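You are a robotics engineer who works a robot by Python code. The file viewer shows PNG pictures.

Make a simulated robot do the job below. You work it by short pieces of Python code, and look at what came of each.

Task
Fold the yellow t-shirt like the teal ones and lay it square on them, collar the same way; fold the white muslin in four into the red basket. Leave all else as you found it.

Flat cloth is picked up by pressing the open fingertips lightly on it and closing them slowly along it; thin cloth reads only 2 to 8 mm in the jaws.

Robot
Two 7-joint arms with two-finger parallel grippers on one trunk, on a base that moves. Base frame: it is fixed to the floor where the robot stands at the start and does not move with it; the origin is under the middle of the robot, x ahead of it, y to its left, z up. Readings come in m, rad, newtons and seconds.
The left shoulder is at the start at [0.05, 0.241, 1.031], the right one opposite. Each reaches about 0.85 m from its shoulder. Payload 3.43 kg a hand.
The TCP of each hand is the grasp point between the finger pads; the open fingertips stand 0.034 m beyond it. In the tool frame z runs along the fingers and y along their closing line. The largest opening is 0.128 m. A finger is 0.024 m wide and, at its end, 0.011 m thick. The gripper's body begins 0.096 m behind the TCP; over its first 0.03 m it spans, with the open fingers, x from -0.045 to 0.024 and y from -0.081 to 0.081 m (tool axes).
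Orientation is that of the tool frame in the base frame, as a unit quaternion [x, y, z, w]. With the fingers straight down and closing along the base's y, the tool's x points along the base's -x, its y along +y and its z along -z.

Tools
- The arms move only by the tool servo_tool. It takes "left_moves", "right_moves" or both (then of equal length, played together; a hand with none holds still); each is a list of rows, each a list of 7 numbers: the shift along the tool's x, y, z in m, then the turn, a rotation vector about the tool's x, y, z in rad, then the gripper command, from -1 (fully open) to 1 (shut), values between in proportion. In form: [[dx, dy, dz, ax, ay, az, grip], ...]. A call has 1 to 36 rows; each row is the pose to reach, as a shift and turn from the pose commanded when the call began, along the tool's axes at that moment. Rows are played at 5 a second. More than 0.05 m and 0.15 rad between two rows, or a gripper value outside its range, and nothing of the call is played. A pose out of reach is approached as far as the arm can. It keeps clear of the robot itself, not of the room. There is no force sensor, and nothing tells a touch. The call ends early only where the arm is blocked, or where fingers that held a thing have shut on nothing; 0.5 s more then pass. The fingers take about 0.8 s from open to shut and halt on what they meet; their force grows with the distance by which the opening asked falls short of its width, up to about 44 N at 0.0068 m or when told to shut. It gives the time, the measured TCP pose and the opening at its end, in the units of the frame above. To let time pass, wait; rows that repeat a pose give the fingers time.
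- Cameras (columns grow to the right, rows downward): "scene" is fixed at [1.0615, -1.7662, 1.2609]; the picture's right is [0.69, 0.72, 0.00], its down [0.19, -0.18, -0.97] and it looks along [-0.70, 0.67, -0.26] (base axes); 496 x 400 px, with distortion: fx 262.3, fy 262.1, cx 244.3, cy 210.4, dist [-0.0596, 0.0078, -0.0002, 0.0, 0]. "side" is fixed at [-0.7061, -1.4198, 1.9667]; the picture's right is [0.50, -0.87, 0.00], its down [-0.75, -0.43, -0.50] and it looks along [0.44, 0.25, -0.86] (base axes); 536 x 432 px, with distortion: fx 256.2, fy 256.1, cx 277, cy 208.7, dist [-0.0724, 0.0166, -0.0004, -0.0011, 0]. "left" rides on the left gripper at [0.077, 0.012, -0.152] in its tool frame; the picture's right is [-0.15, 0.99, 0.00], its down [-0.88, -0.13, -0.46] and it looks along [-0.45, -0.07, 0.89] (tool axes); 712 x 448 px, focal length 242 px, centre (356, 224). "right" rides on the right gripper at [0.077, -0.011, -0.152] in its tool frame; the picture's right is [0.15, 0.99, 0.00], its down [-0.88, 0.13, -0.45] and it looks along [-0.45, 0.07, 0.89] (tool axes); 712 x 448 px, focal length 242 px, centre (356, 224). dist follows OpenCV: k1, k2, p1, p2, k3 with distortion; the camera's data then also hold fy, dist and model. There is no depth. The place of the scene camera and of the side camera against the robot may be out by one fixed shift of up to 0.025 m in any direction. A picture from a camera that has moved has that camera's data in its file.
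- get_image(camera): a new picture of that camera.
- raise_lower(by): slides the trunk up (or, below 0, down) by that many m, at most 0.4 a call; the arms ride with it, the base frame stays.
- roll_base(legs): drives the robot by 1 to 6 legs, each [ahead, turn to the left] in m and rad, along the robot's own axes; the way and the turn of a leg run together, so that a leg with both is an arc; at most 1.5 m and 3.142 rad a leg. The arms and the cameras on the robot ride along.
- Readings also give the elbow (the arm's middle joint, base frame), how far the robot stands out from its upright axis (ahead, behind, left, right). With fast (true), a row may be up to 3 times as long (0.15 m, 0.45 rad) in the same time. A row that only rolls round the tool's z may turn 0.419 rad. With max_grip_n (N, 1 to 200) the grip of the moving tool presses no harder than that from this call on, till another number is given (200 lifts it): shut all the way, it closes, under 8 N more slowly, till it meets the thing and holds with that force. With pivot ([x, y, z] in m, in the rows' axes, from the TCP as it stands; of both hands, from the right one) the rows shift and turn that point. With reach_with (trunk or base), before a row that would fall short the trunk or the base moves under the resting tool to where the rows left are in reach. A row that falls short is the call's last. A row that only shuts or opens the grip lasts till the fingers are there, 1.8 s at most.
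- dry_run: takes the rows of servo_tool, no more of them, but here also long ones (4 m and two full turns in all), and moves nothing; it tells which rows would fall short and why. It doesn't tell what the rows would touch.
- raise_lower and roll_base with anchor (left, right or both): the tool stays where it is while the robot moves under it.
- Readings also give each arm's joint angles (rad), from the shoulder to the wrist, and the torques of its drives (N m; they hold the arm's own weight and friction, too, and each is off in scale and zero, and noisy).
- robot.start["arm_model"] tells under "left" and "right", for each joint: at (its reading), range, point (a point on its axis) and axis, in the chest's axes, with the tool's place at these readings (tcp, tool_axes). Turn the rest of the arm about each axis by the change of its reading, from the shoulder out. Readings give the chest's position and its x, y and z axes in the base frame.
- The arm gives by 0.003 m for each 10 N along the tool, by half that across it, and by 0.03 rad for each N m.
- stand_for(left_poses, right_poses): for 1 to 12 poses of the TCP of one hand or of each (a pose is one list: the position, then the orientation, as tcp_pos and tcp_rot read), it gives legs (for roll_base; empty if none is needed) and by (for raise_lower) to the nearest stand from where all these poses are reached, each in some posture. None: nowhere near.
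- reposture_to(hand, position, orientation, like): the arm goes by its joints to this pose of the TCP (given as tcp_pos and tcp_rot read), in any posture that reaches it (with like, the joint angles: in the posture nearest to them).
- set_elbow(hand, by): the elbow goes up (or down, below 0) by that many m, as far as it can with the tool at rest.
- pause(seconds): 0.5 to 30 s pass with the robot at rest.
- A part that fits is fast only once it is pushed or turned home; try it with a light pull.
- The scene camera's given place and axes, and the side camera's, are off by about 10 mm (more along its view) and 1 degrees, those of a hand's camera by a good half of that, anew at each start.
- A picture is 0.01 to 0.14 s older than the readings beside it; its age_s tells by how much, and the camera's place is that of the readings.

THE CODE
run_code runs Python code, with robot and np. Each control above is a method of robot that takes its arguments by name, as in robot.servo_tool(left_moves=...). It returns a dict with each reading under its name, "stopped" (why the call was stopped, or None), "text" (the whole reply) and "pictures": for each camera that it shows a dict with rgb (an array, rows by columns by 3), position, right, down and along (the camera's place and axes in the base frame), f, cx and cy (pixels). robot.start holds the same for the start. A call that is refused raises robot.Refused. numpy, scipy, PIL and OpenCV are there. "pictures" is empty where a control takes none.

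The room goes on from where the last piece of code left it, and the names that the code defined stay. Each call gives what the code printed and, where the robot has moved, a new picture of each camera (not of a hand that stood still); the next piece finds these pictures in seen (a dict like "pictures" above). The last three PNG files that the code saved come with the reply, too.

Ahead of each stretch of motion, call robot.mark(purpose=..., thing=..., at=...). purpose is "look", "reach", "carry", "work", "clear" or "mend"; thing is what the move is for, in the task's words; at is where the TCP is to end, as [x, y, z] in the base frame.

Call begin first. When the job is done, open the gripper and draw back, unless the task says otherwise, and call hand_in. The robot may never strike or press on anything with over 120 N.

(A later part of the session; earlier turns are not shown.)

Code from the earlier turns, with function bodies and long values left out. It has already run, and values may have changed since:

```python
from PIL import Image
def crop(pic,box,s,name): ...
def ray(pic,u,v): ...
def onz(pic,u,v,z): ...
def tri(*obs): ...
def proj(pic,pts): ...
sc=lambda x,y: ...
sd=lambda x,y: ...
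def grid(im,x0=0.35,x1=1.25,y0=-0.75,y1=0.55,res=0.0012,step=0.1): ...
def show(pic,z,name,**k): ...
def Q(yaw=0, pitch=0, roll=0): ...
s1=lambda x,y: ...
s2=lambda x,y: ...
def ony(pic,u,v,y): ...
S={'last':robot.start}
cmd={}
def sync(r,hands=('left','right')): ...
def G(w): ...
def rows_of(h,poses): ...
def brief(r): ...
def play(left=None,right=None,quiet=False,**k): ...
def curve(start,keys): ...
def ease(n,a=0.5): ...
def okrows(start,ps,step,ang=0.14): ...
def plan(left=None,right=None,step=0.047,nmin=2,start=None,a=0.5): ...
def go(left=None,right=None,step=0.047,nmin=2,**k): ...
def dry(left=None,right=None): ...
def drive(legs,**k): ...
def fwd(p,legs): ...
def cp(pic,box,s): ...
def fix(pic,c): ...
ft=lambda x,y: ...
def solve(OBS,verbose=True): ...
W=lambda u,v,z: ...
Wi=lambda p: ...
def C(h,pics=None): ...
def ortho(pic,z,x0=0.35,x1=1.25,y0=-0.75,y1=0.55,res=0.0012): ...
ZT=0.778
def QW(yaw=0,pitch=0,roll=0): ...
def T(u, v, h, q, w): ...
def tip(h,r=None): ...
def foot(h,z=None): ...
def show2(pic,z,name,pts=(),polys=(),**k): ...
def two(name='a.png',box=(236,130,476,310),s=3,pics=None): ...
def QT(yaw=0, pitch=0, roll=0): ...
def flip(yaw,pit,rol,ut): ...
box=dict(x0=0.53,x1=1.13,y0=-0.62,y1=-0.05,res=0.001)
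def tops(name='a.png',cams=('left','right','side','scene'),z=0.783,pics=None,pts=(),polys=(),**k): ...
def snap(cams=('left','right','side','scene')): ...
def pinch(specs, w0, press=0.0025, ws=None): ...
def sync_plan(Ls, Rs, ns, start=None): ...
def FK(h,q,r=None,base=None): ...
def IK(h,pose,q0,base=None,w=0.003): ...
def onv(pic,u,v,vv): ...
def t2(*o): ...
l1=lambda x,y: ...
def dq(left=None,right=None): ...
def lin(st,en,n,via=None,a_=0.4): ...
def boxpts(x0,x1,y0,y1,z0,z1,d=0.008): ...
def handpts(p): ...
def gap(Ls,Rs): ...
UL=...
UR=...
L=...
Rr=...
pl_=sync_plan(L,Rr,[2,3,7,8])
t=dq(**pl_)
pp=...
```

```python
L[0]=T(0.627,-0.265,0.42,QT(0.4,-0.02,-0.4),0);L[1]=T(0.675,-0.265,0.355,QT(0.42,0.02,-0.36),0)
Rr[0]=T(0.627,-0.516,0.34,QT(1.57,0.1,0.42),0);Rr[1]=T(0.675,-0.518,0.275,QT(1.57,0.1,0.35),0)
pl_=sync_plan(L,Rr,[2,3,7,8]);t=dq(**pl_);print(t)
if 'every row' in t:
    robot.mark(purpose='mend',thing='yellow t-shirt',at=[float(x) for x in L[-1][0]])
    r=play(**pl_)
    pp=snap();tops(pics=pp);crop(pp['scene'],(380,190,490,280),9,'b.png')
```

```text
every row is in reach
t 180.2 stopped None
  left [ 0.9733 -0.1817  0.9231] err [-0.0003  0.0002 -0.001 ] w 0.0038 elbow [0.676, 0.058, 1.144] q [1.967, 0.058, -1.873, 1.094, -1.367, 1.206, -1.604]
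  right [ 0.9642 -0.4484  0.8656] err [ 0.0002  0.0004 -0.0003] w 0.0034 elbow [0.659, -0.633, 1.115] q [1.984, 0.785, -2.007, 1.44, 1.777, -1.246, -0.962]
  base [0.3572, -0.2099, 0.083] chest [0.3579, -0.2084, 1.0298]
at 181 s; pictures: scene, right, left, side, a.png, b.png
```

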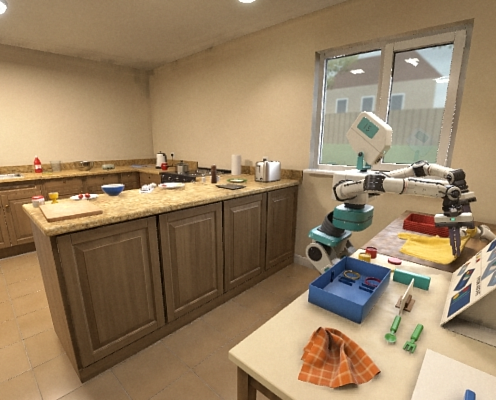

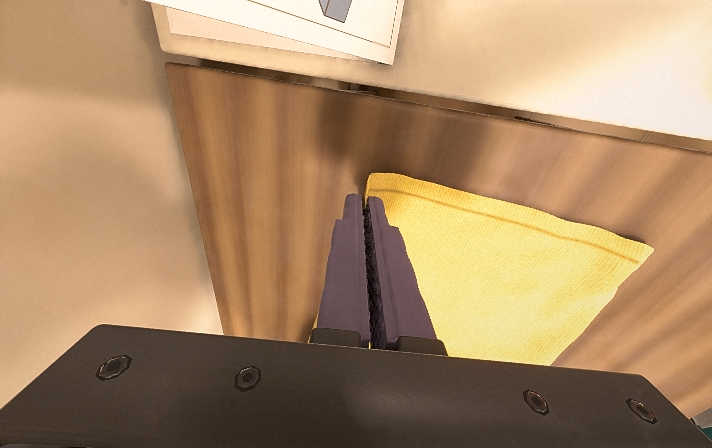

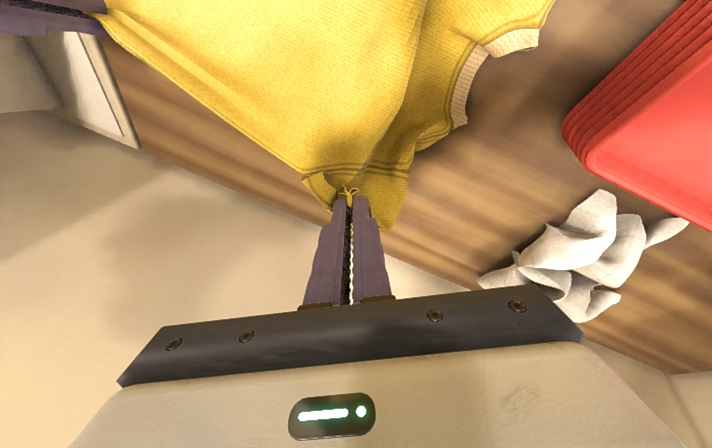

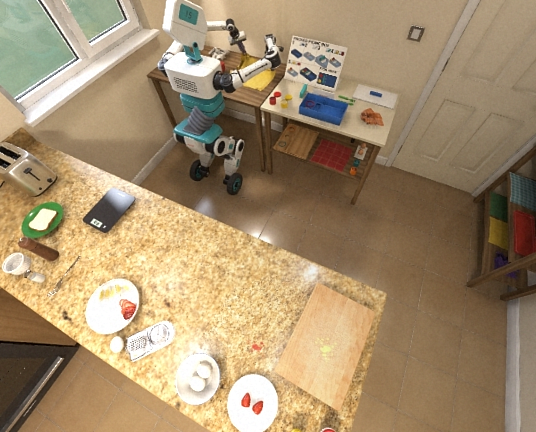

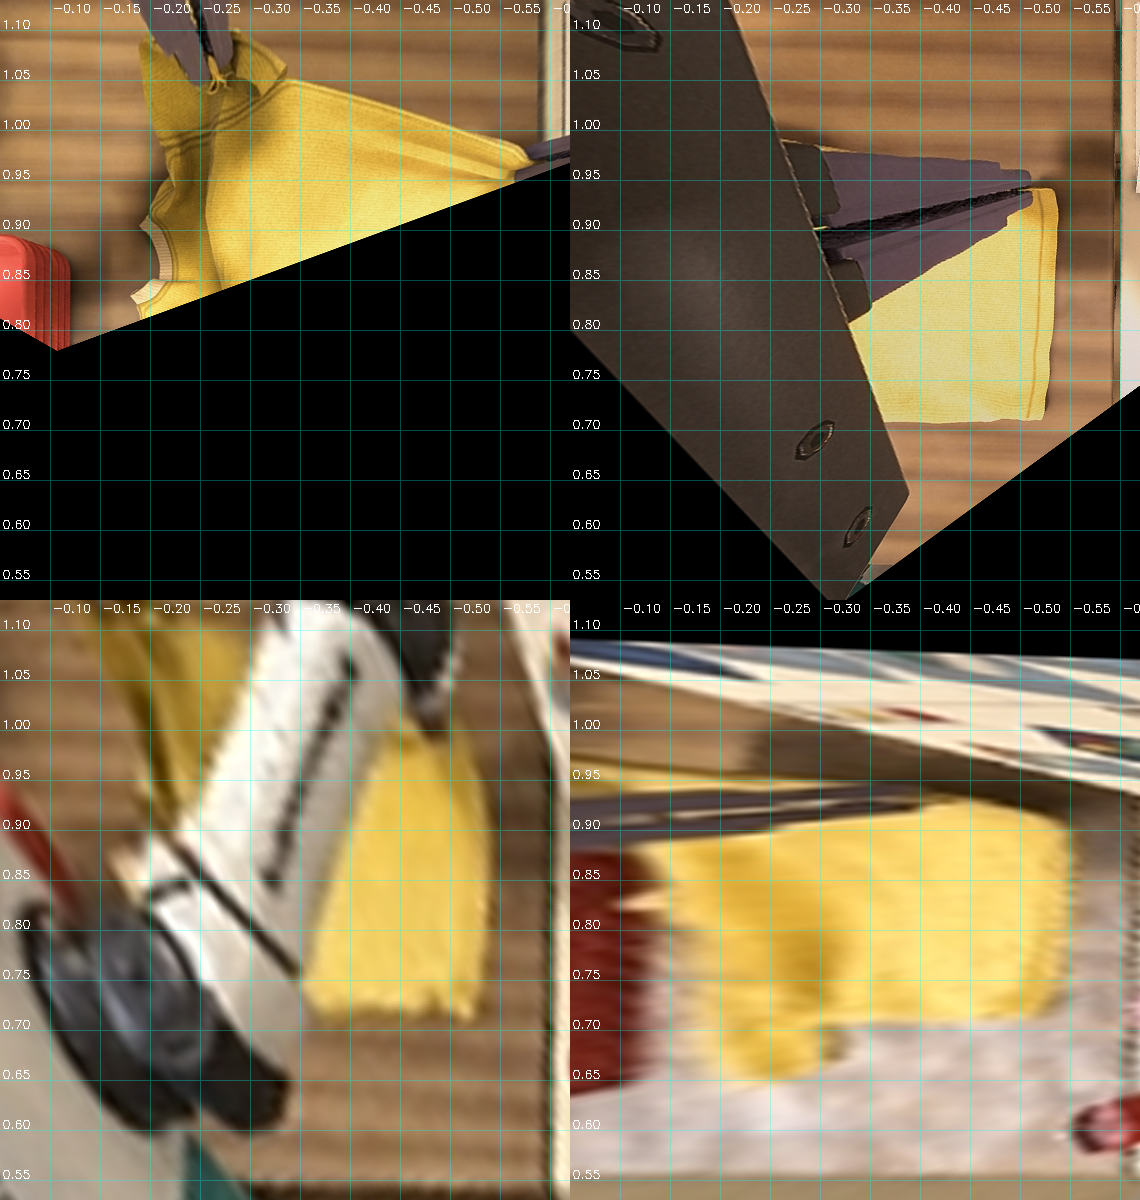

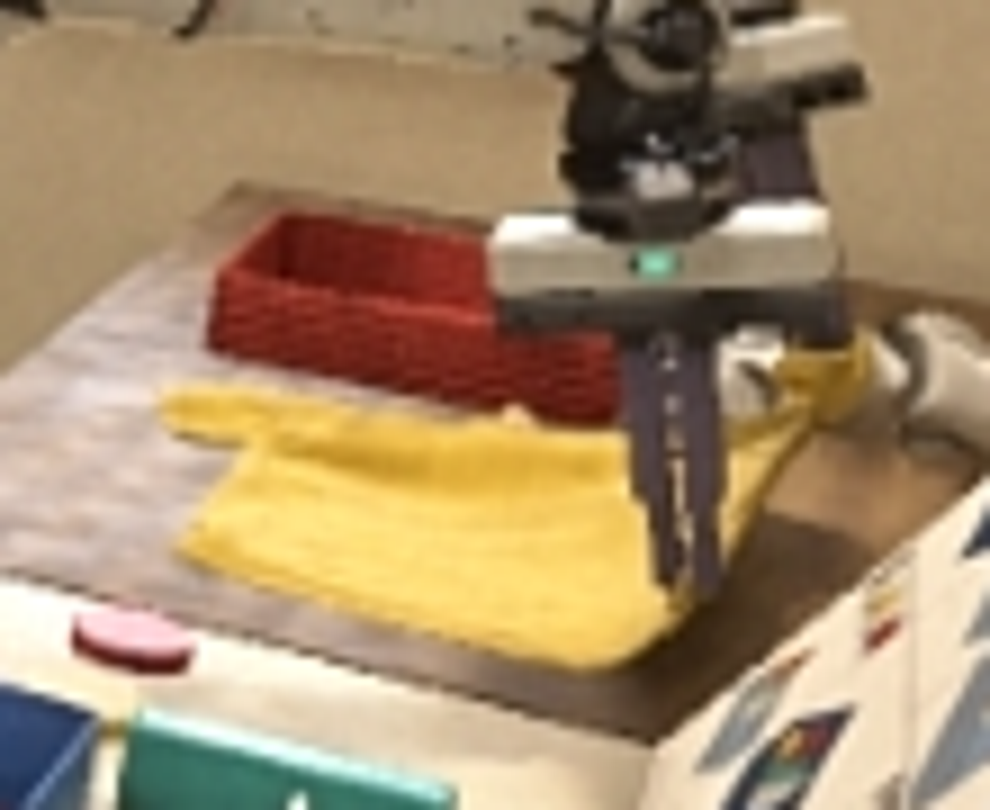

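```python
L=[T(0.935,-0.257,0.108,QT(0.5,0.32,-0.1),0),T(0.878,-0.254,0.083,QT(0.52,0.2,-0.06),0),T(0.834,-0.252,0.045,QT(0.52,0.08,-0.02),0),T(0.815,-0.251,0.016,QT(0.52,0.02,0),0)]
Rr=[T(0.942,-0.52,0.044,QT(1.57,0.38,0.04),0),T(0.936,-0.52,0.034,QT(1.57,0.52,0.03),0),T(0.922,-0.52,0.025,QT(1.57,0.65,0.02),0),T(0.908,-0.52,0.019,QT(1.57,0.75,0.0),0)]
pl_=sync_plan(L,Rr,[3,3,3,3]);t=dq(**pl_);print(t)
if 'every row' in t:
    robot.mark(purpose='work',thing='yellow t-shirt',at=[float(x) for x in L[-1][0]])
    r=play(**pl_)
    pp=snap();tops(pics=pp);crop(pp['scene'],(380,190,490,280),9,'b.png')
```

```text
every row is in reach
t 183.3 stopped None
  left [ 0.8313 -0.1876  0.8276] err [ 0.0001  0.     -0.0004] w 0.0038 elbow [0.683, 0.07, 1.123] q [1.897, 0.093, -1.904, 1.395, -1.204, 1.337, -1.419]
  right [ 0.9219 -0.4496  0.8216] err [-0.0003  0.0008 -0.0003] w 0.0034 elbow [0.599, -0.698, 1.083] q [1.986, 1.087, -2.185, 2.107, 0.852, -0.939, -0.248]
  base [0.3572, -0.2099, 0.083] chest [0.358, -0.2084, 1.0297]
at 184 s; pictures: scene, right, left, side, a.png, b.png
```

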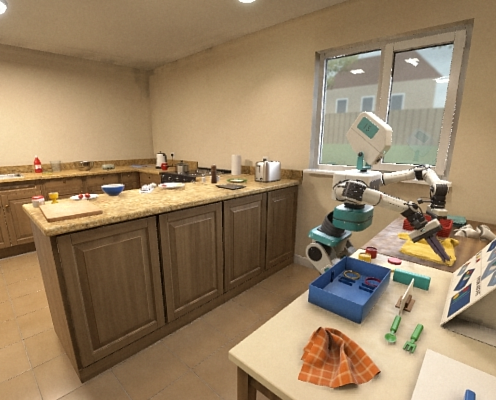

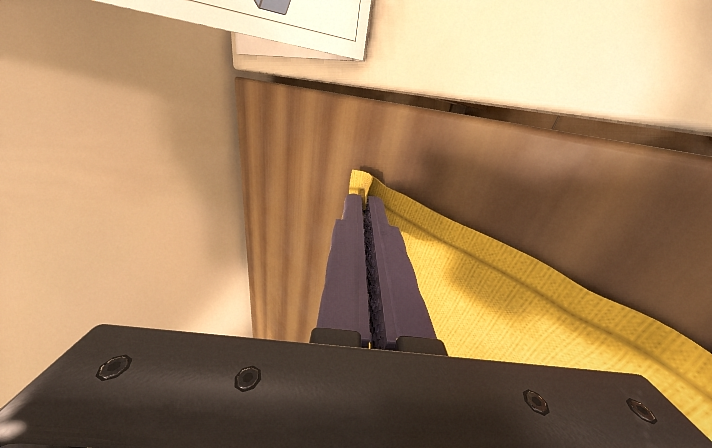

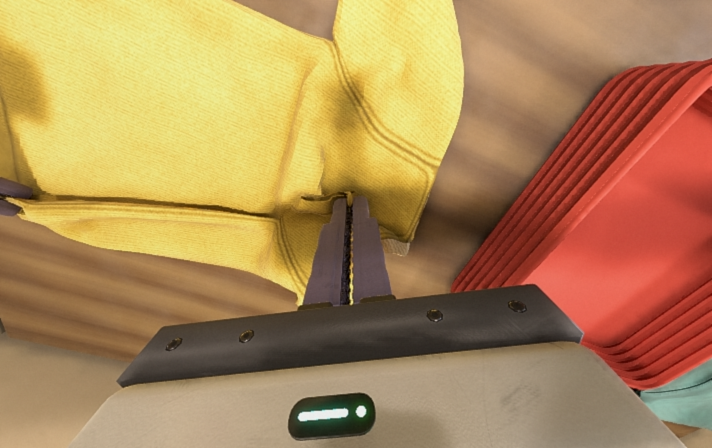

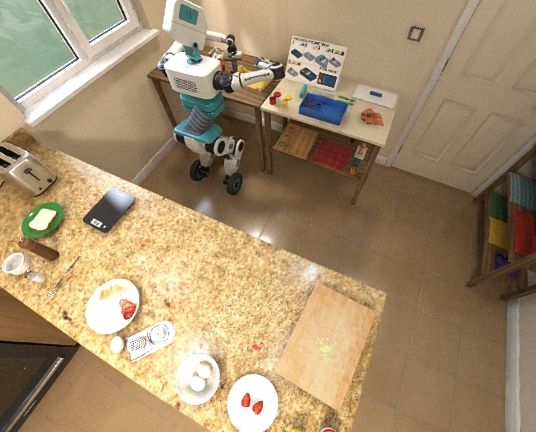

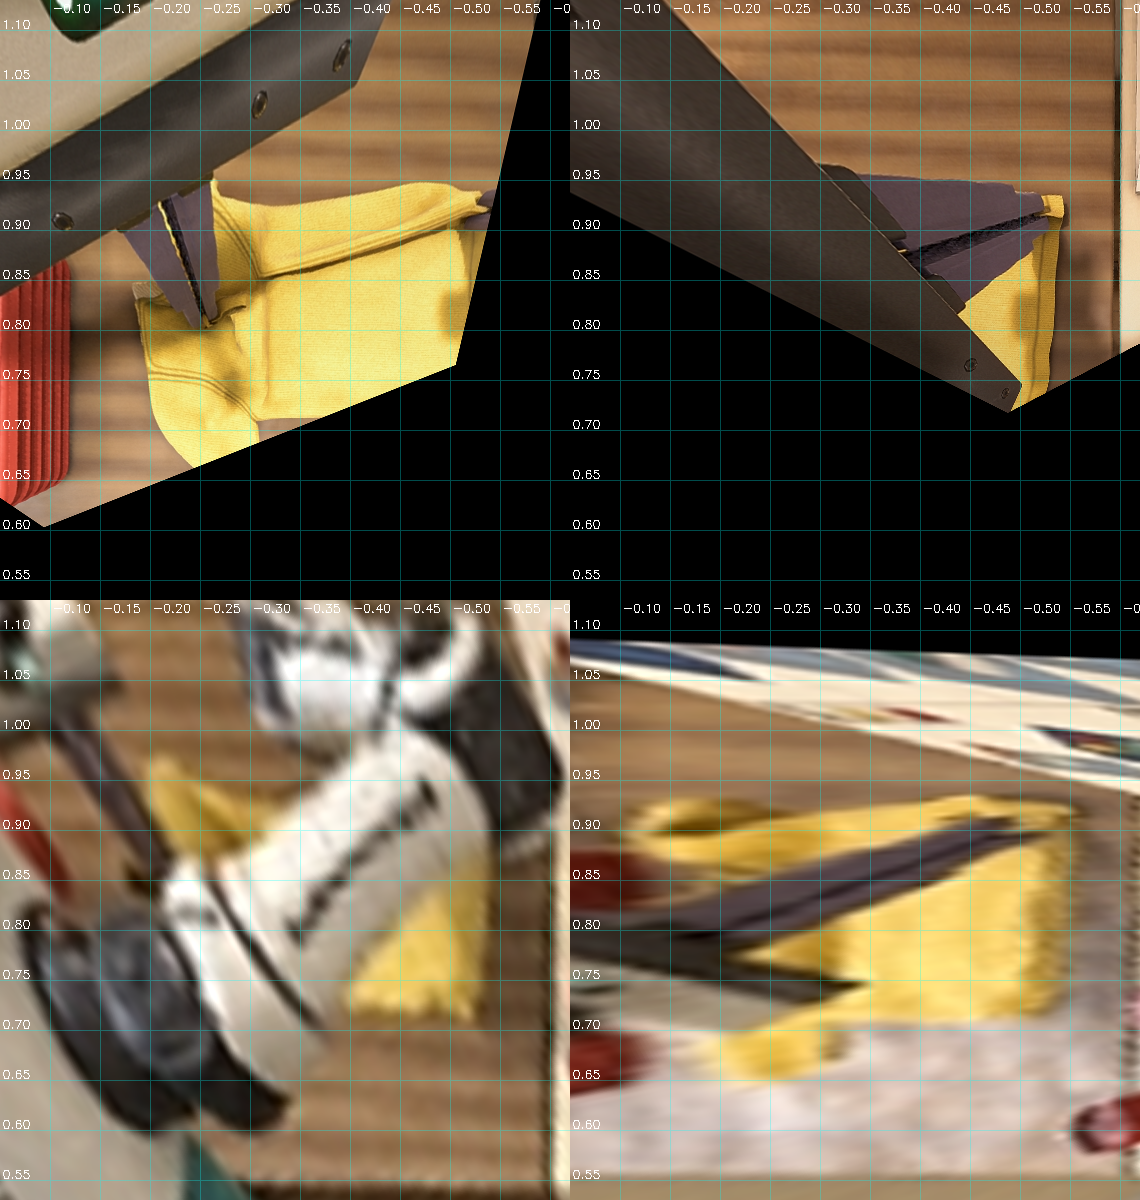

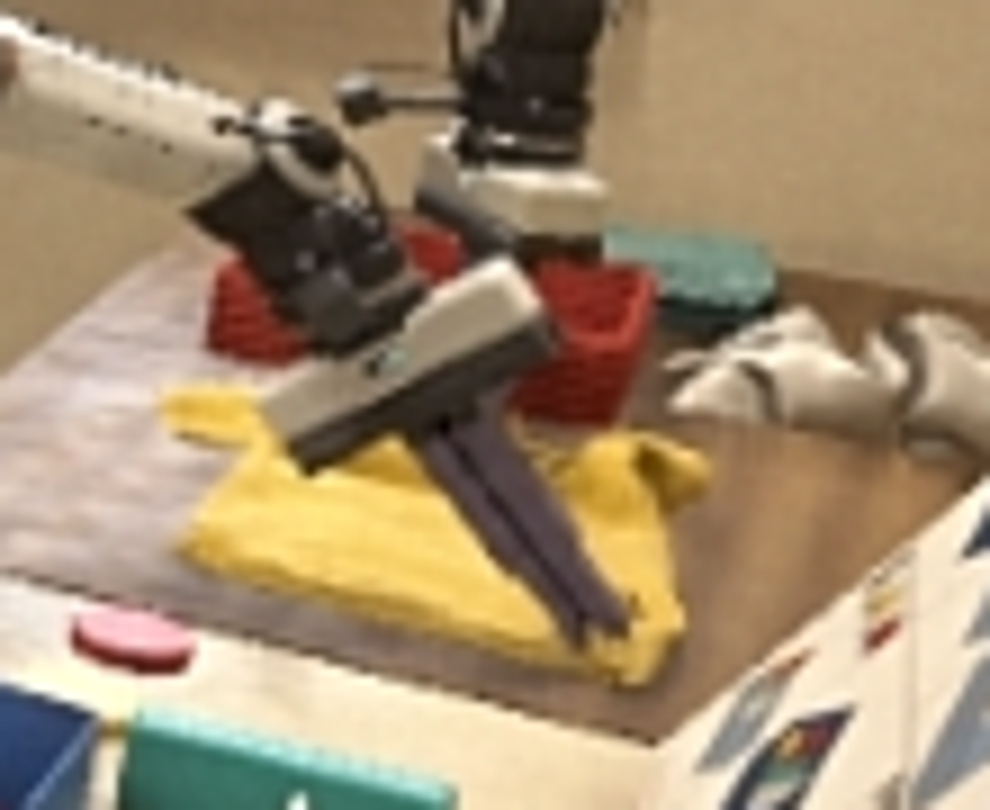

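```python
qa=QT(0.52,0.02,0)
L=[T(0.815,-0.251,0.012,qa,0),T(0.8145,-0.2505,0.0115,qa,0.024),T(0.814,-0.250,0.014,qa,0.036),T(0.80,-0.245,0.06,QT(0.6,0.02,0),0.036),T(0.72,-0.24,0.13,QT(1.2,0.0,0),0.036)]
Rr=[T(0.886,-0.521,0.018,QT(1.57,0.72,0),0),T(0.880,-0.521,0.020,QT(1.57,0.6,0),0.016),T(0.845,-0.521,0.026,QT(1.57,0.35,0),0.02),T(0.82,-0.521,0.06,QT(1.57,0.15,0),0.03),T(0.76,-0.53,0.13,QT(1.4,0.0,0),0.04)]
pl_=sync_plan(L,Rr,[3,3,4,3,5]);t=dq(**pl_);print(t)
if 'every row' in t:
    robot.mark(purpose='work',thing='yellow t-shirt',at=[float(x) for x in Rr[0][0]])
    r=play(left=pl_['left'][:3],right=pl_['right'][:3],quiet=True)
    robot.mark(purpose='clear',thing='yellow t-shirt',at=[float(x) for x in L[-1][0]])
    r=play(left=pl_['left'][3:],right=pl_['right'][3:])
    pp=snap();tops(pics=pp,cams=('left','right'),x0=0.58,x1=1.02,y0=-0.58,y1=-0.13,res=0.0006);crop(pp['scene'],(380,190,490,280),9,'b.png')
```

```text
every row is in reach
t 190.8 stopped None
  left [ 0.7364 -0.1836  0.9418] err [ 0.0001  0.0003 -0.0002] w 0.0357 elbow [0.63, 0.096, 1.215] q [2.234, 0.194, -1.84, 1.681, -0.93, 1.403, -0.602]
  right [ 0.7977 -0.4701  0.9422] err [-0.0008 -0.0001  0.0002] w 0.0384 elbow [0.591, -0.686, 1.138] q [2.264, 1.014, -1.96, 1.848, 1.967, -1.677, -0.614]
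  base [0.3572, -0.2099, 0.083] chest [0.3581, -0.2085, 1.0292]
at 191 s; pictures: scene, right, left, side, a.png, b.png
```

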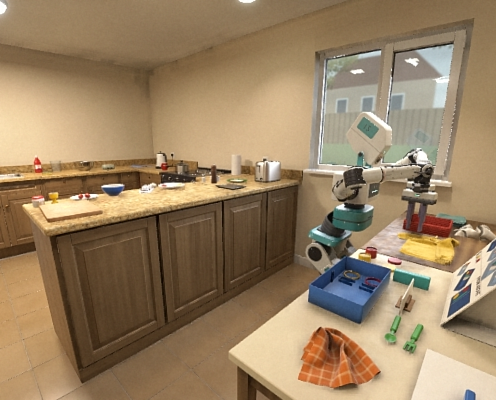

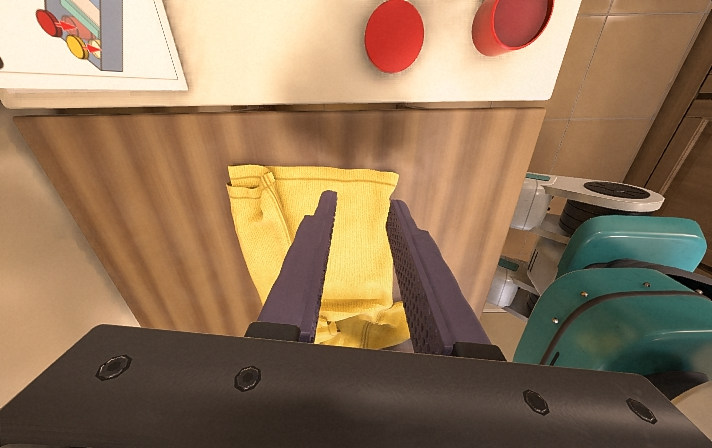

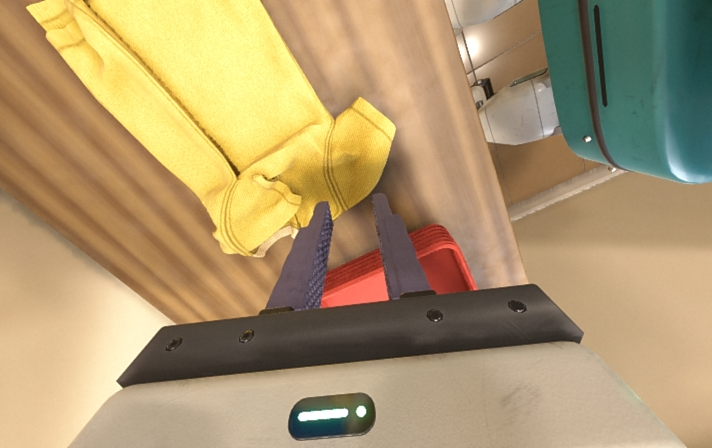

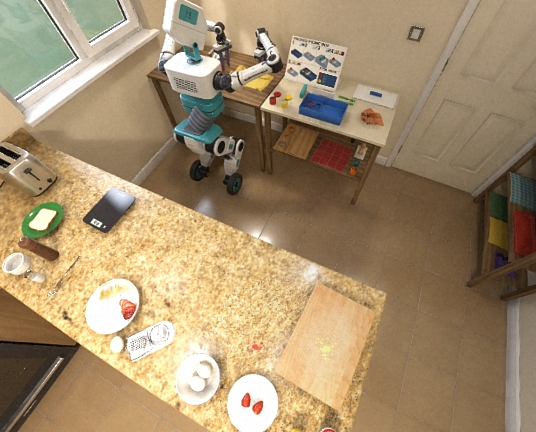

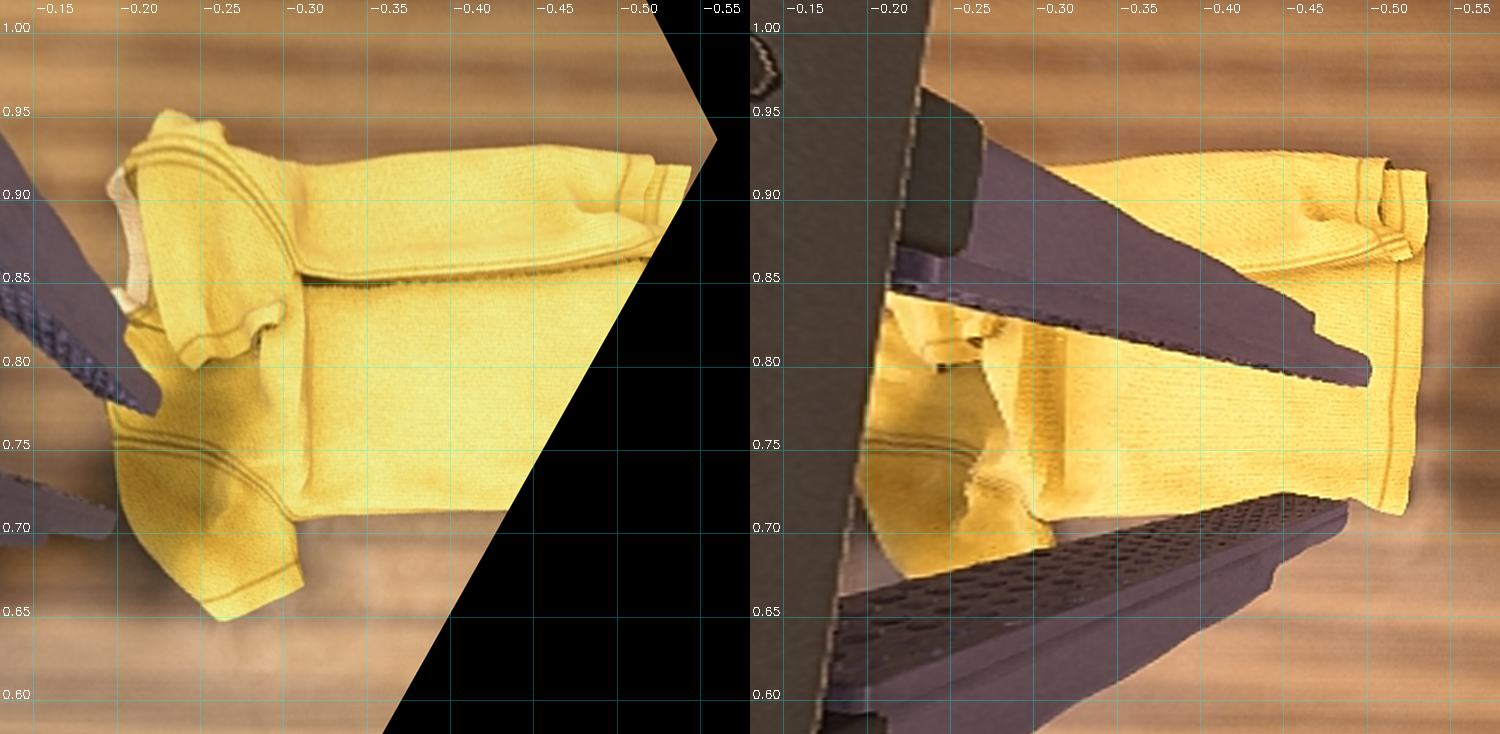

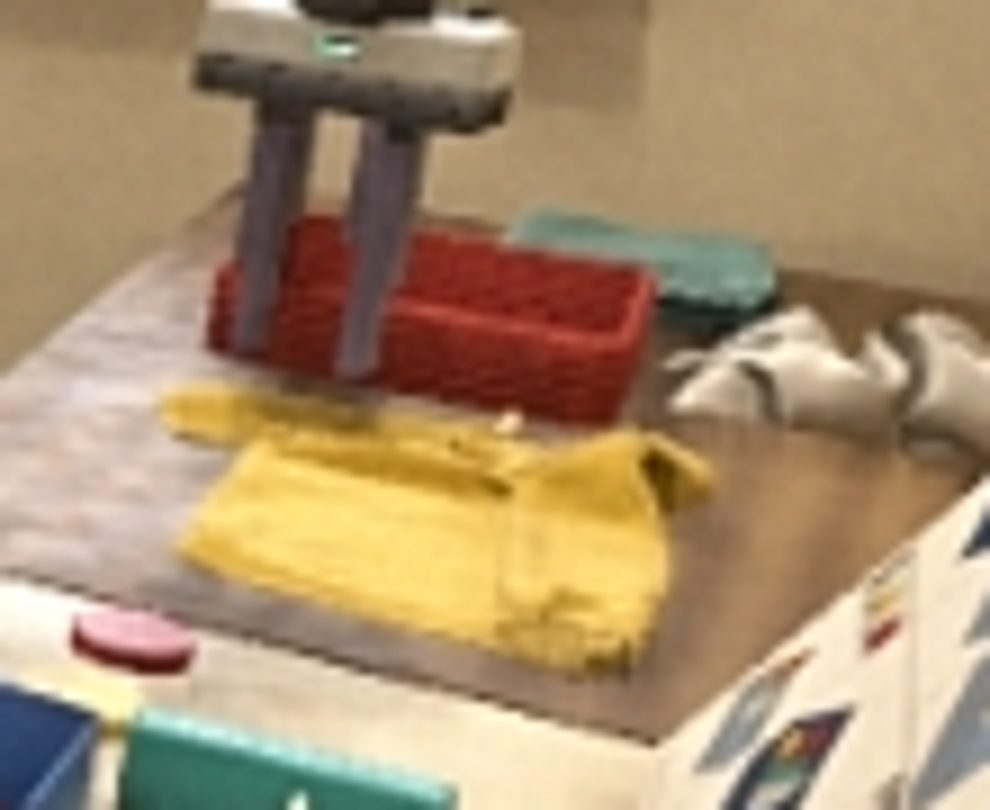

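```python
qa=QT(1.57,0.025,0);qb=QT(1.57)
b=(0.728,-0.507)
L=[T(0.83,-0.222,0.06,qa,0.115),T(0.845,-0.22,0.02,qa,0.12),T(0.845,-0.22,0.004,qa,0.12),T(0.845,-0.22,0.0035,qa,0.12)]
Rr=[T(0.732,-0.51,0.05,qb,0.04),T(*b,0.015,qb,0.04),T(*b,0.0015,qb,0.04),T(*b,0.001,qb,0.04)]
pl_=sync_plan(L,Rr,[5,2,2,1]);t=dq(**pl_);print(t)
if 'every row' in t:
    robot.mark(purpose='work',thing='yellow t-shirt',at=[float(x) for x in T(0.845,-0.165,0.004,qa,0.12)[0]])
    r=play(**pl_);print(tip('left'),tip('right'))
    pp=snap(('left','right'));two(pics=pp,name='b.png',box=(156,100,556,330),s=2)
```

```text
every row is in reach
t 193.5 stopped None
  left [ 0.8581 -0.1548  0.818 ] err [-0.0005 -0.0004  0.0025] w 0.1168 elbow [0.677, 0.074, 1.139] q [1.962, 0.103, -2.073, 1.342, -1.082, 1.234, -0.511]
  right [ 0.7645 -0.4492  0.816 ] err [-0.0003  0.0003  0.003 ] w 0.0384 elbow [0.597, -0.695, 1.102] q [2.082, 1.066, -2.096, 2.105, 1.74, -1.388, -0.6]
  base [0.3572, -0.2099, 0.083] chest [0.3572, -0.2083, 1.0294]
[ 0.8445 -0.2205  0.006 ] [ 0.7279 -0.5066  0.004 ]
at 194 s; pictures: scene, right, left, side, b.png
```

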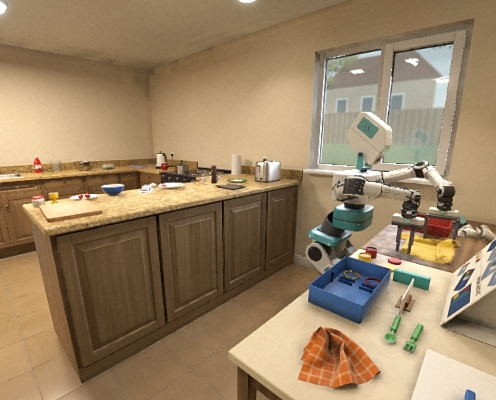

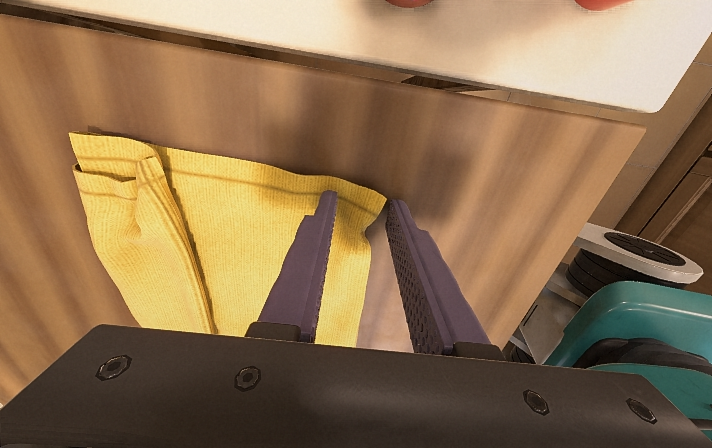

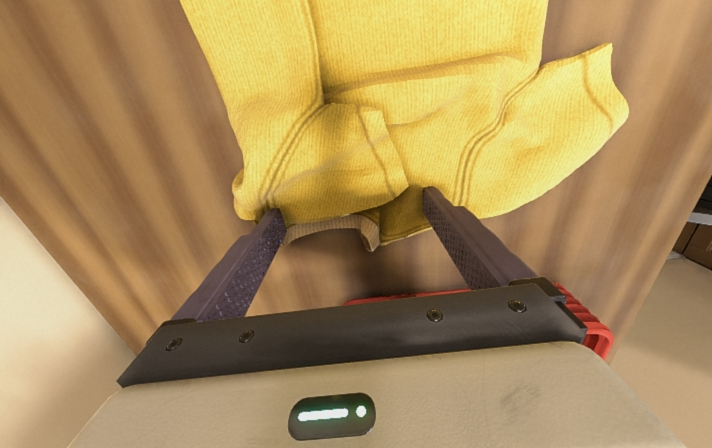

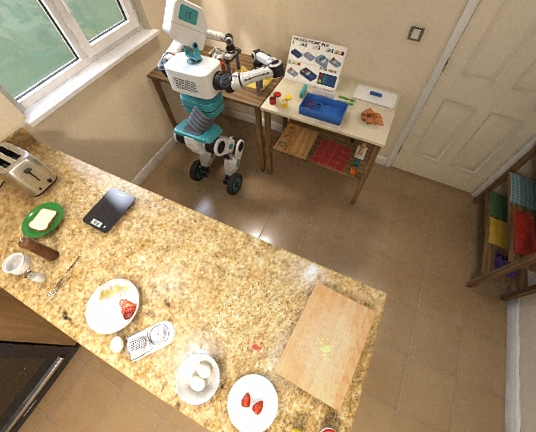

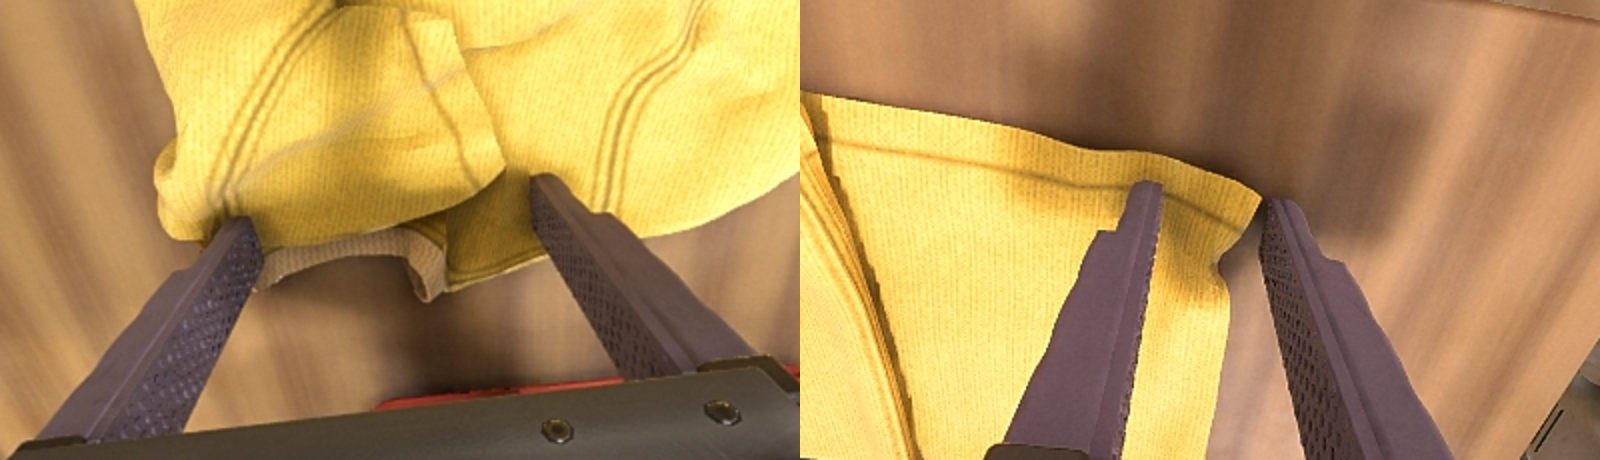

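```python
P=snap()
print(box)
for h in ('left','right'): print(h,tip(h),S['last'][h+'_gripper_width'] if h+'_gripper_width' in S['last'] else None, S['last'].get(h+'_joint angles'))
print(S['last']['text'])
tops('a.png',pics=P,x0=0.55,x1=1.05,y0=-0.62,y1=-0.08,res=0.0009)
Image.fromarray(np.vstack([P['left']['rgb'],P['right']['rgb']])).save('b.png')
a=Image.fromarray(P['side']['rgb']).resize((1072,864),Image.BICUBIC);b=Image.fromarray(P['scene']['rgb']).resize((992,800),Image.BICUBIC)
im=Image.new('RGB',(2064,864));im.paste(a,(0,0));im.paste(b,(1072,0));im.save('c.png')
```

```text
{'x0': 0.53, 'x1': 1.13, 'y0': -0.62, 'y1': -0.05, 'res': 0.001}
left [ 0.8445 -0.2205  0.006 ] 0.1168 [1.962, 0.103, -2.073, 1.342, -1.082, 1.234, -0.511]
right [ 0.7279 -0.5066  0.004 ] 0.0384 [2.082, 1.066, -2.096, 2.105, 1.74, -1.388, -0.6]
t: 193.5
left_tcp_pos: [0.8581, -0.1548, 0.818]
left_tcp_rot: [0.734, -0.679, 0.01, -0.007]
left_gripper_width: 0.1168
left_joint angles: [1.962, 0.103, -2.073, 1.342, -1.082, 1.234, -0.511]
left_joint torques: [11.71, 1.6, 3.39, -2.55, -0.22, -0.15, -0.09]
left_elbow: [0.677, 0.074, 1.139]
right_tcp_pos: [0.7645, -0.4492, 0.816]
right_tcp_rot: [0.732, -0.681, 0.002, -0.003]
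right_gripper_width: 0.0384
right_joint angles: [2.082, 1.066, -2.096, 2.105, 1.74, -1.388, -0.6]
right_joint torques: [7.32, -3.51, 4.58, 0.01, -0.03, 0.08, -0.03]
right_elbow: [0.597, -0.695, 1.102]
left joints allow a turn about the tool's z of: [2.443, -3.84]
right joints allow a turn about the tool's z of: [3.665, -2.269]
trunk travel left (down, up): [-0.201, 0.2]
robot x, y, heading: [0.3572, -0.2099, 0.083]
stands out: [0.58, 0.28, 0.32, 0.57]
chest position: [0.3572, -0.2083, 1.0294]
chest axes: [[0.9967, 0.0812, 0.0011], [-0.0812, 0.9967, -0.0002], [-0.0012, 0.0001, 1.0]]
at 194 s; pictures: a.png, b.png
```

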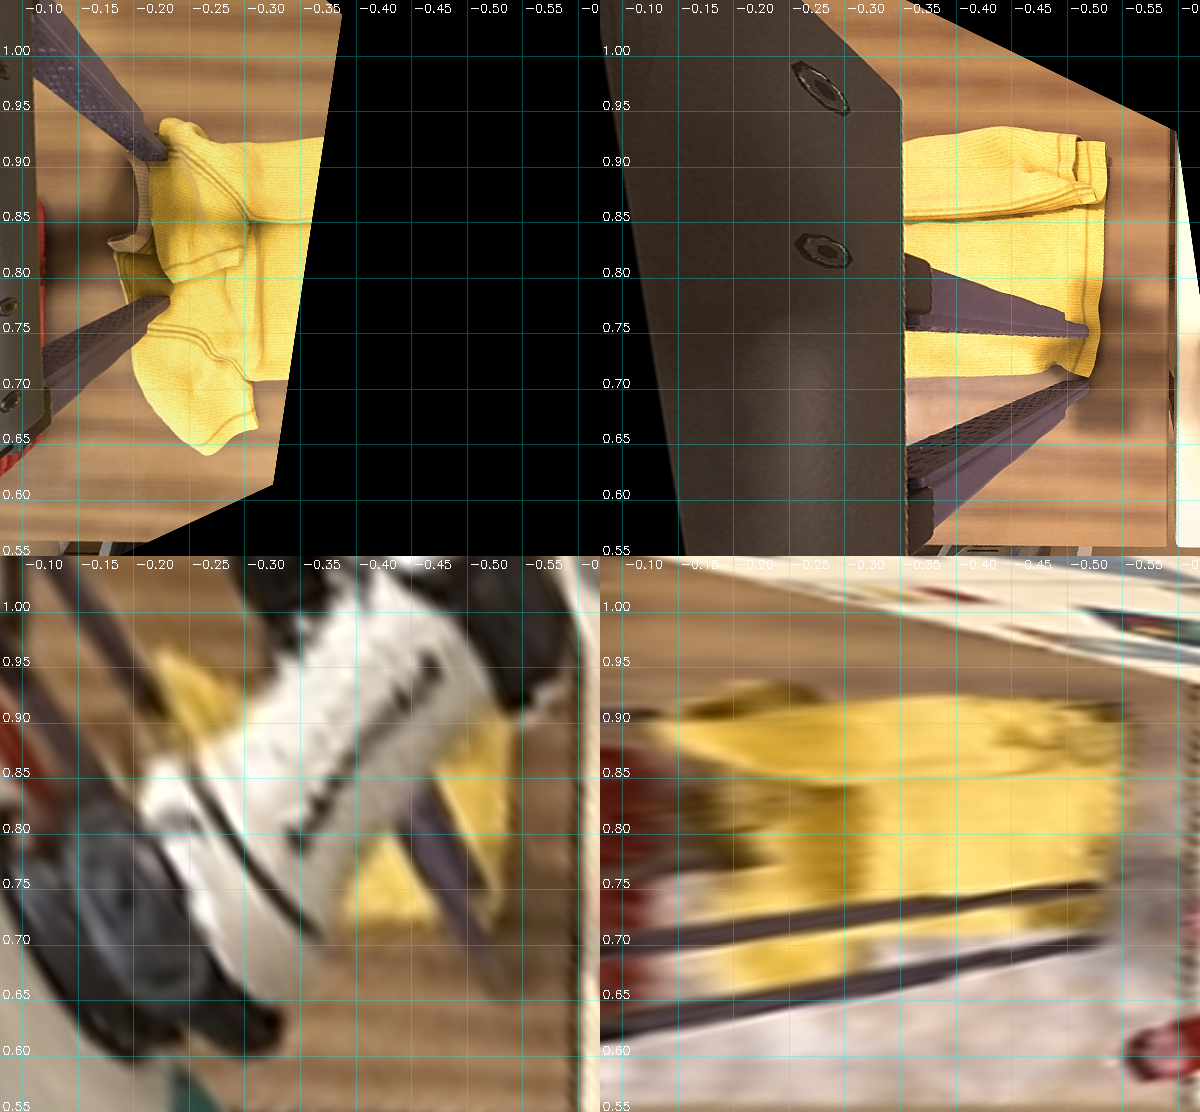

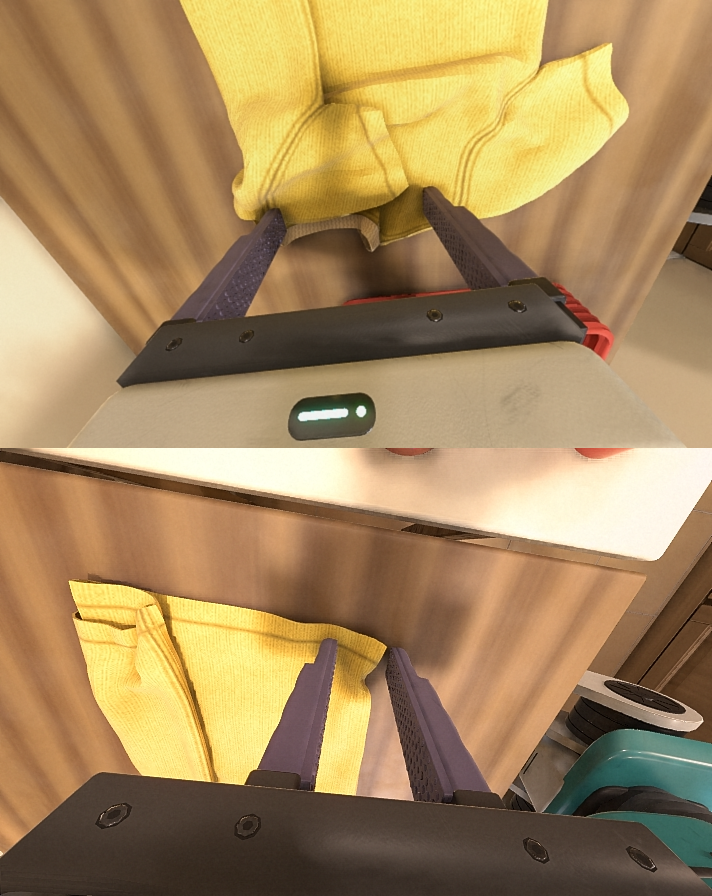

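```python
robot.mark(purpose='work',thing='yellow t-shirt',at=list(map(float,W(0.845,-0.168,ZT+0.04))))
L=lin(cmd['left'],T(0.845,-0.170,0.0035,qa,0.12),4)
print(dq(left=L))
r=play(left=L)
P=snap()
tops('a.png',cams=('left','right'),pics=P,x0=0.55,x1=1.05,y0=-0.62,y1=-0.08,res=0.0009)
Image.fromarray(np.vstack([P['left']['rgb'],P['right']['rgb']])).save('b.png')
```

```text
every row is in reach
t 194.9 stopped None
  left [ 0.8542 -0.1066  0.8181] err [-0.0005 -0.002   0.0026] w 0.1199 elbow [0.666, 0.117, 1.143] q [1.984, 0.244, -2.094, 1.457, -1.114, 1.215, -0.541]
  right [ 0.7647 -0.4489  0.816 ] err [-0.0001  0.0006  0.003 ] w 0.0384 elbow [0.597, -0.695, 1.101] q [2.082, 1.066, -2.096, 2.105, 1.74, -1.388, -0.602]
  base [0.3572, -0.2099, 0.083] chest [0.3574, -0.2084, 1.0294]
at 195 s; pictures: scene, left, side, a.png, b.png
```

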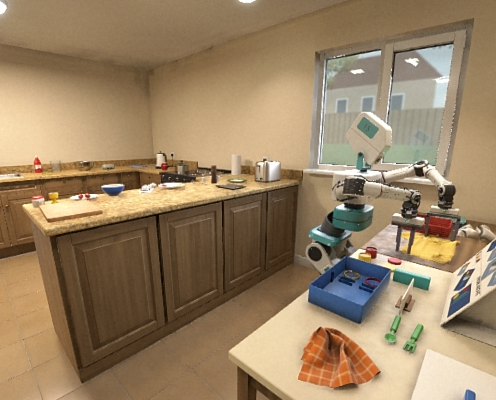

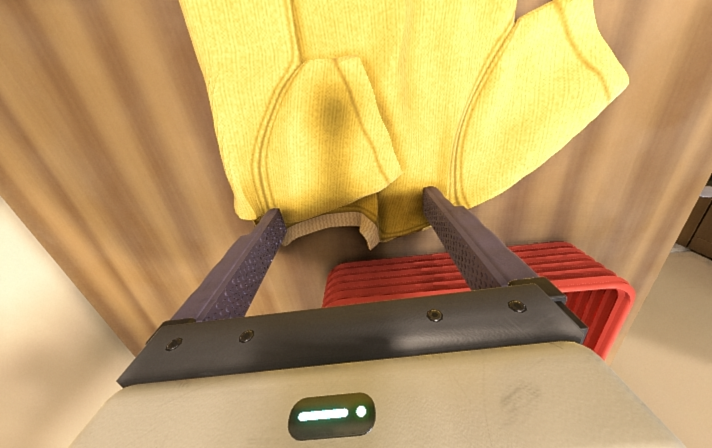

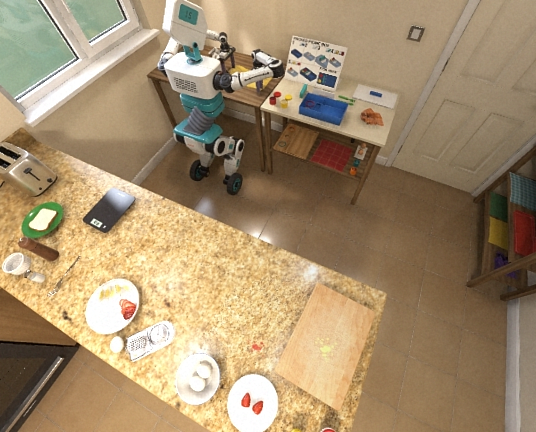

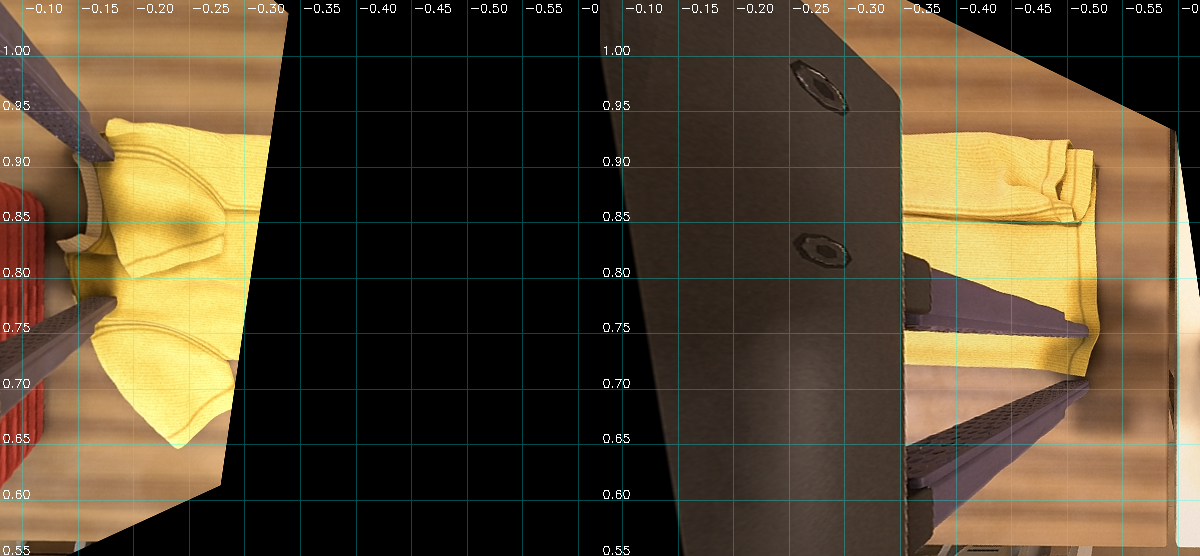

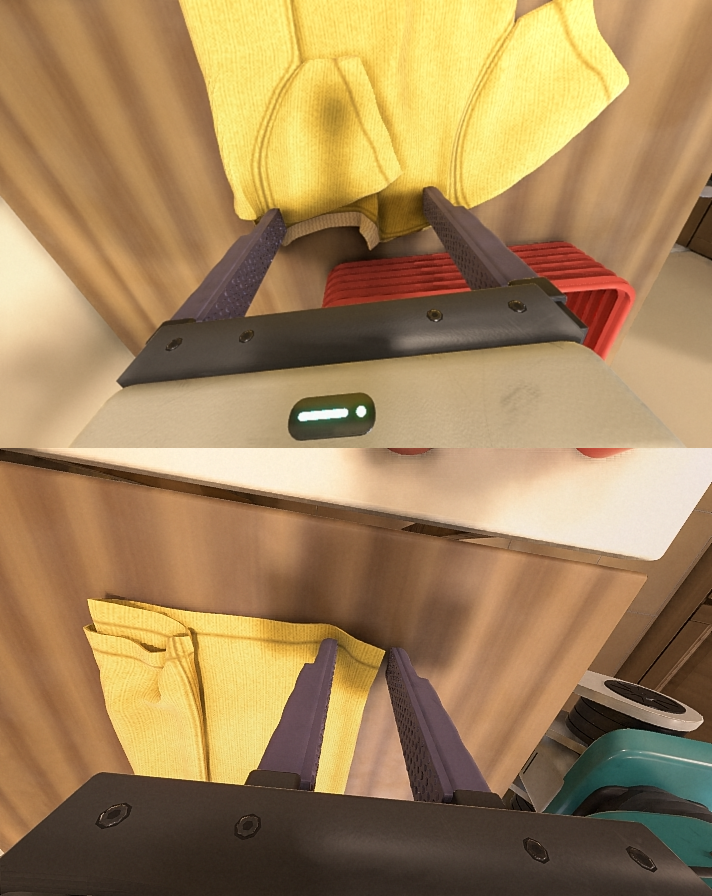

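```python
qa=QT(1.57,0,0)
a=(0.664,-0.246)
L=plan(left=[T(0.842,-0.172,0.03,QT(1.57,0.02,0),0.115),T(0.75,-0.21,0.06,qa,0.06),T(a[0],a[1],0.025,qa,0.038)])['left']
print(len(L),dq(left=L))
# test the fold's end poses
for pit in (-0.4,-0.58):
    print(pit,dq(left=[T(a[0],a[1],0.05,qa,0),T(0.78,a[1],0.1,QT(1.57,pit/2),0),T(0.885,a[1],0.02,QT(1.57,pit),0),T(0.93,a[1],0.03,QT(1.57,pit),0)],
       right=[T(0.728,-0.507,0.03,qa,0),T(0.77,-0.507,0.05,QT(1.57,pit/2),0),T(0.82,-0.507,0.02,QT(1.57,pit),0),T(0.86,-0.507,0.03,QT(1.57,pit),0)]))
```

```text
7 every row is in reach
-0.4 left hand would fall short: row 3, 4 (row 3: the arm is stretched; short by 0.042 m and 0.052 rad; no clear posture reaches the last pose from here; it does with the base 0.2 m ahead and 0.0 to the left; with reach_with the robot looks for a place from which the rows are in reach)
-0.58 left hand would fall short: row 3, 4 (row 3: the arm would meet the robot's body; short by 0.074 m and 0.157 rad; no clear posture reaches the last pose from here; it does with the base 0.2 m ahead and 0.0 to the left; with reach_with the robot looks for a place from which the rows are in reach)
right hand would fall short: row 4 (row 4: joint 3, 6 at its end (1 is at the shoulder); short by 0.008 m and 0.0 rad; no clear posture reaches the last pose from here; it does with the base 0.1 m ahead and 0.0 to the left; it does with the tool turned by [0.017, -0.262, 0.0] rad about the base axes; with reach_with the robot looks for a place from which the rows are in reach)
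at 195 s; pictures: scene, side
```

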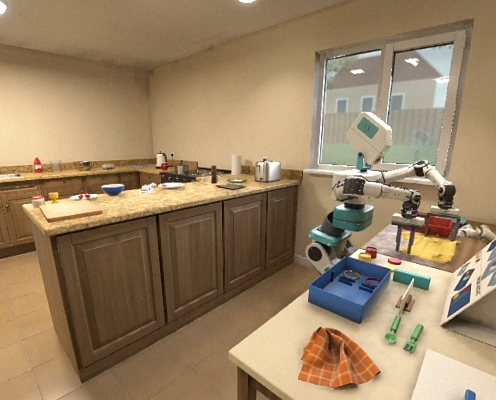

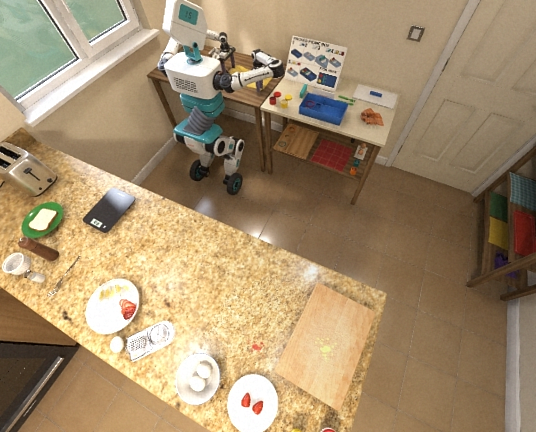

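```python
for d in (0.05,0.07):
  for pit,rol in ((-0.35,0),(-0.45,-0.2),(-0.45,-0.35)):
    print(d,pit,rol,dq(left=[T(a[0],a[1],0.05,qa,0),T(a[0]-d,a[1],0.015,qa,0),T(0.77-d,a[1],0.1,QT(1.57,pit/2,rol/2),0),T(0.885-d,a[1],0.02,QT(1.57,pit,rol),0),T(0.925-d,a[1],0.025,QT(1.57,pit,rol),0)],
       right=[T(0.728,-0.507,0.03,qa,0),T(0.728-d,-0.507,0.012,qa,0),T(0.77-d,-0.507,0.05,QT(1.57,-0.3),0),T(0.82-d,-0.507,0.02,QT(1.57,-0.58),0),T(0.86-d,-0.507,0.025,QT(1.57,-0.58),0)])[:330])
```

```text
0.05 -0.35 0 left hand would fall short: row 5 (row 5: the arm would meet the robot's body; short by 0.023 m and 0.0 rad; no clear posture reaches the last pose from here; it does with the base 0.1 m ahead and 0.0 to the left; it does with the tool turned by [0.035, -0.524, 0.0] rad about the base axes; with reach_with the robot looks for a 
0.05 -0.45 -0.2 left hand would fall short: row 5 (row 5: the arm is stretched; short by 0.026 m and 0.0 rad; no clear posture reaches the last pose from here; it does with the base 0.1 m ahead and 0.0 to the left; it does with the tool turned by [0.035, -0.506, 0.105] rad about the base axes; with reach_with the robot looks for a place from wh
0.05 -0.45 -0.35 left hand would fall short: row 5 (row 5: the arm is stretched; short by 0.015 m and 0.0 rad; no clear posture reaches the last pose from here; it does with the base 0.1 m ahead and 0.0 to the left; it does with the tool turned by [0.017, -0.244, 0.087] rad about the base axes; with reach_with the robot looks for a place from wh
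0.07 -0.35 0 left hand would fall short: row 5 (row 5: the arm would meet the robot's body; short by 0.004 m and 0.0 rad; no clear posture reaches the last pose from here; it does with the base 0.1 m ahead and 0.0 to the left; it does with the tool turned by [0.017, -0.262, 0.0] rad about the base axes; with reach_with the robot looks for a 
0.07 -0.45 -0.2 left hand would fall short: row 5 (row 5: the arm is stretched; short by 0.006 m and 0.0 rad; no clear posture reaches the last pose from here; it does with the base 0.1 m ahead and 0.0 to the left; it does with the tool turned by [0.017, -0.262, 0.052] rad about the base axes; with reach_with the robot looks for a place from wh
0.07 -0.45 -0.35 every row is in reach
at 195 s; pictures: scene, side
```

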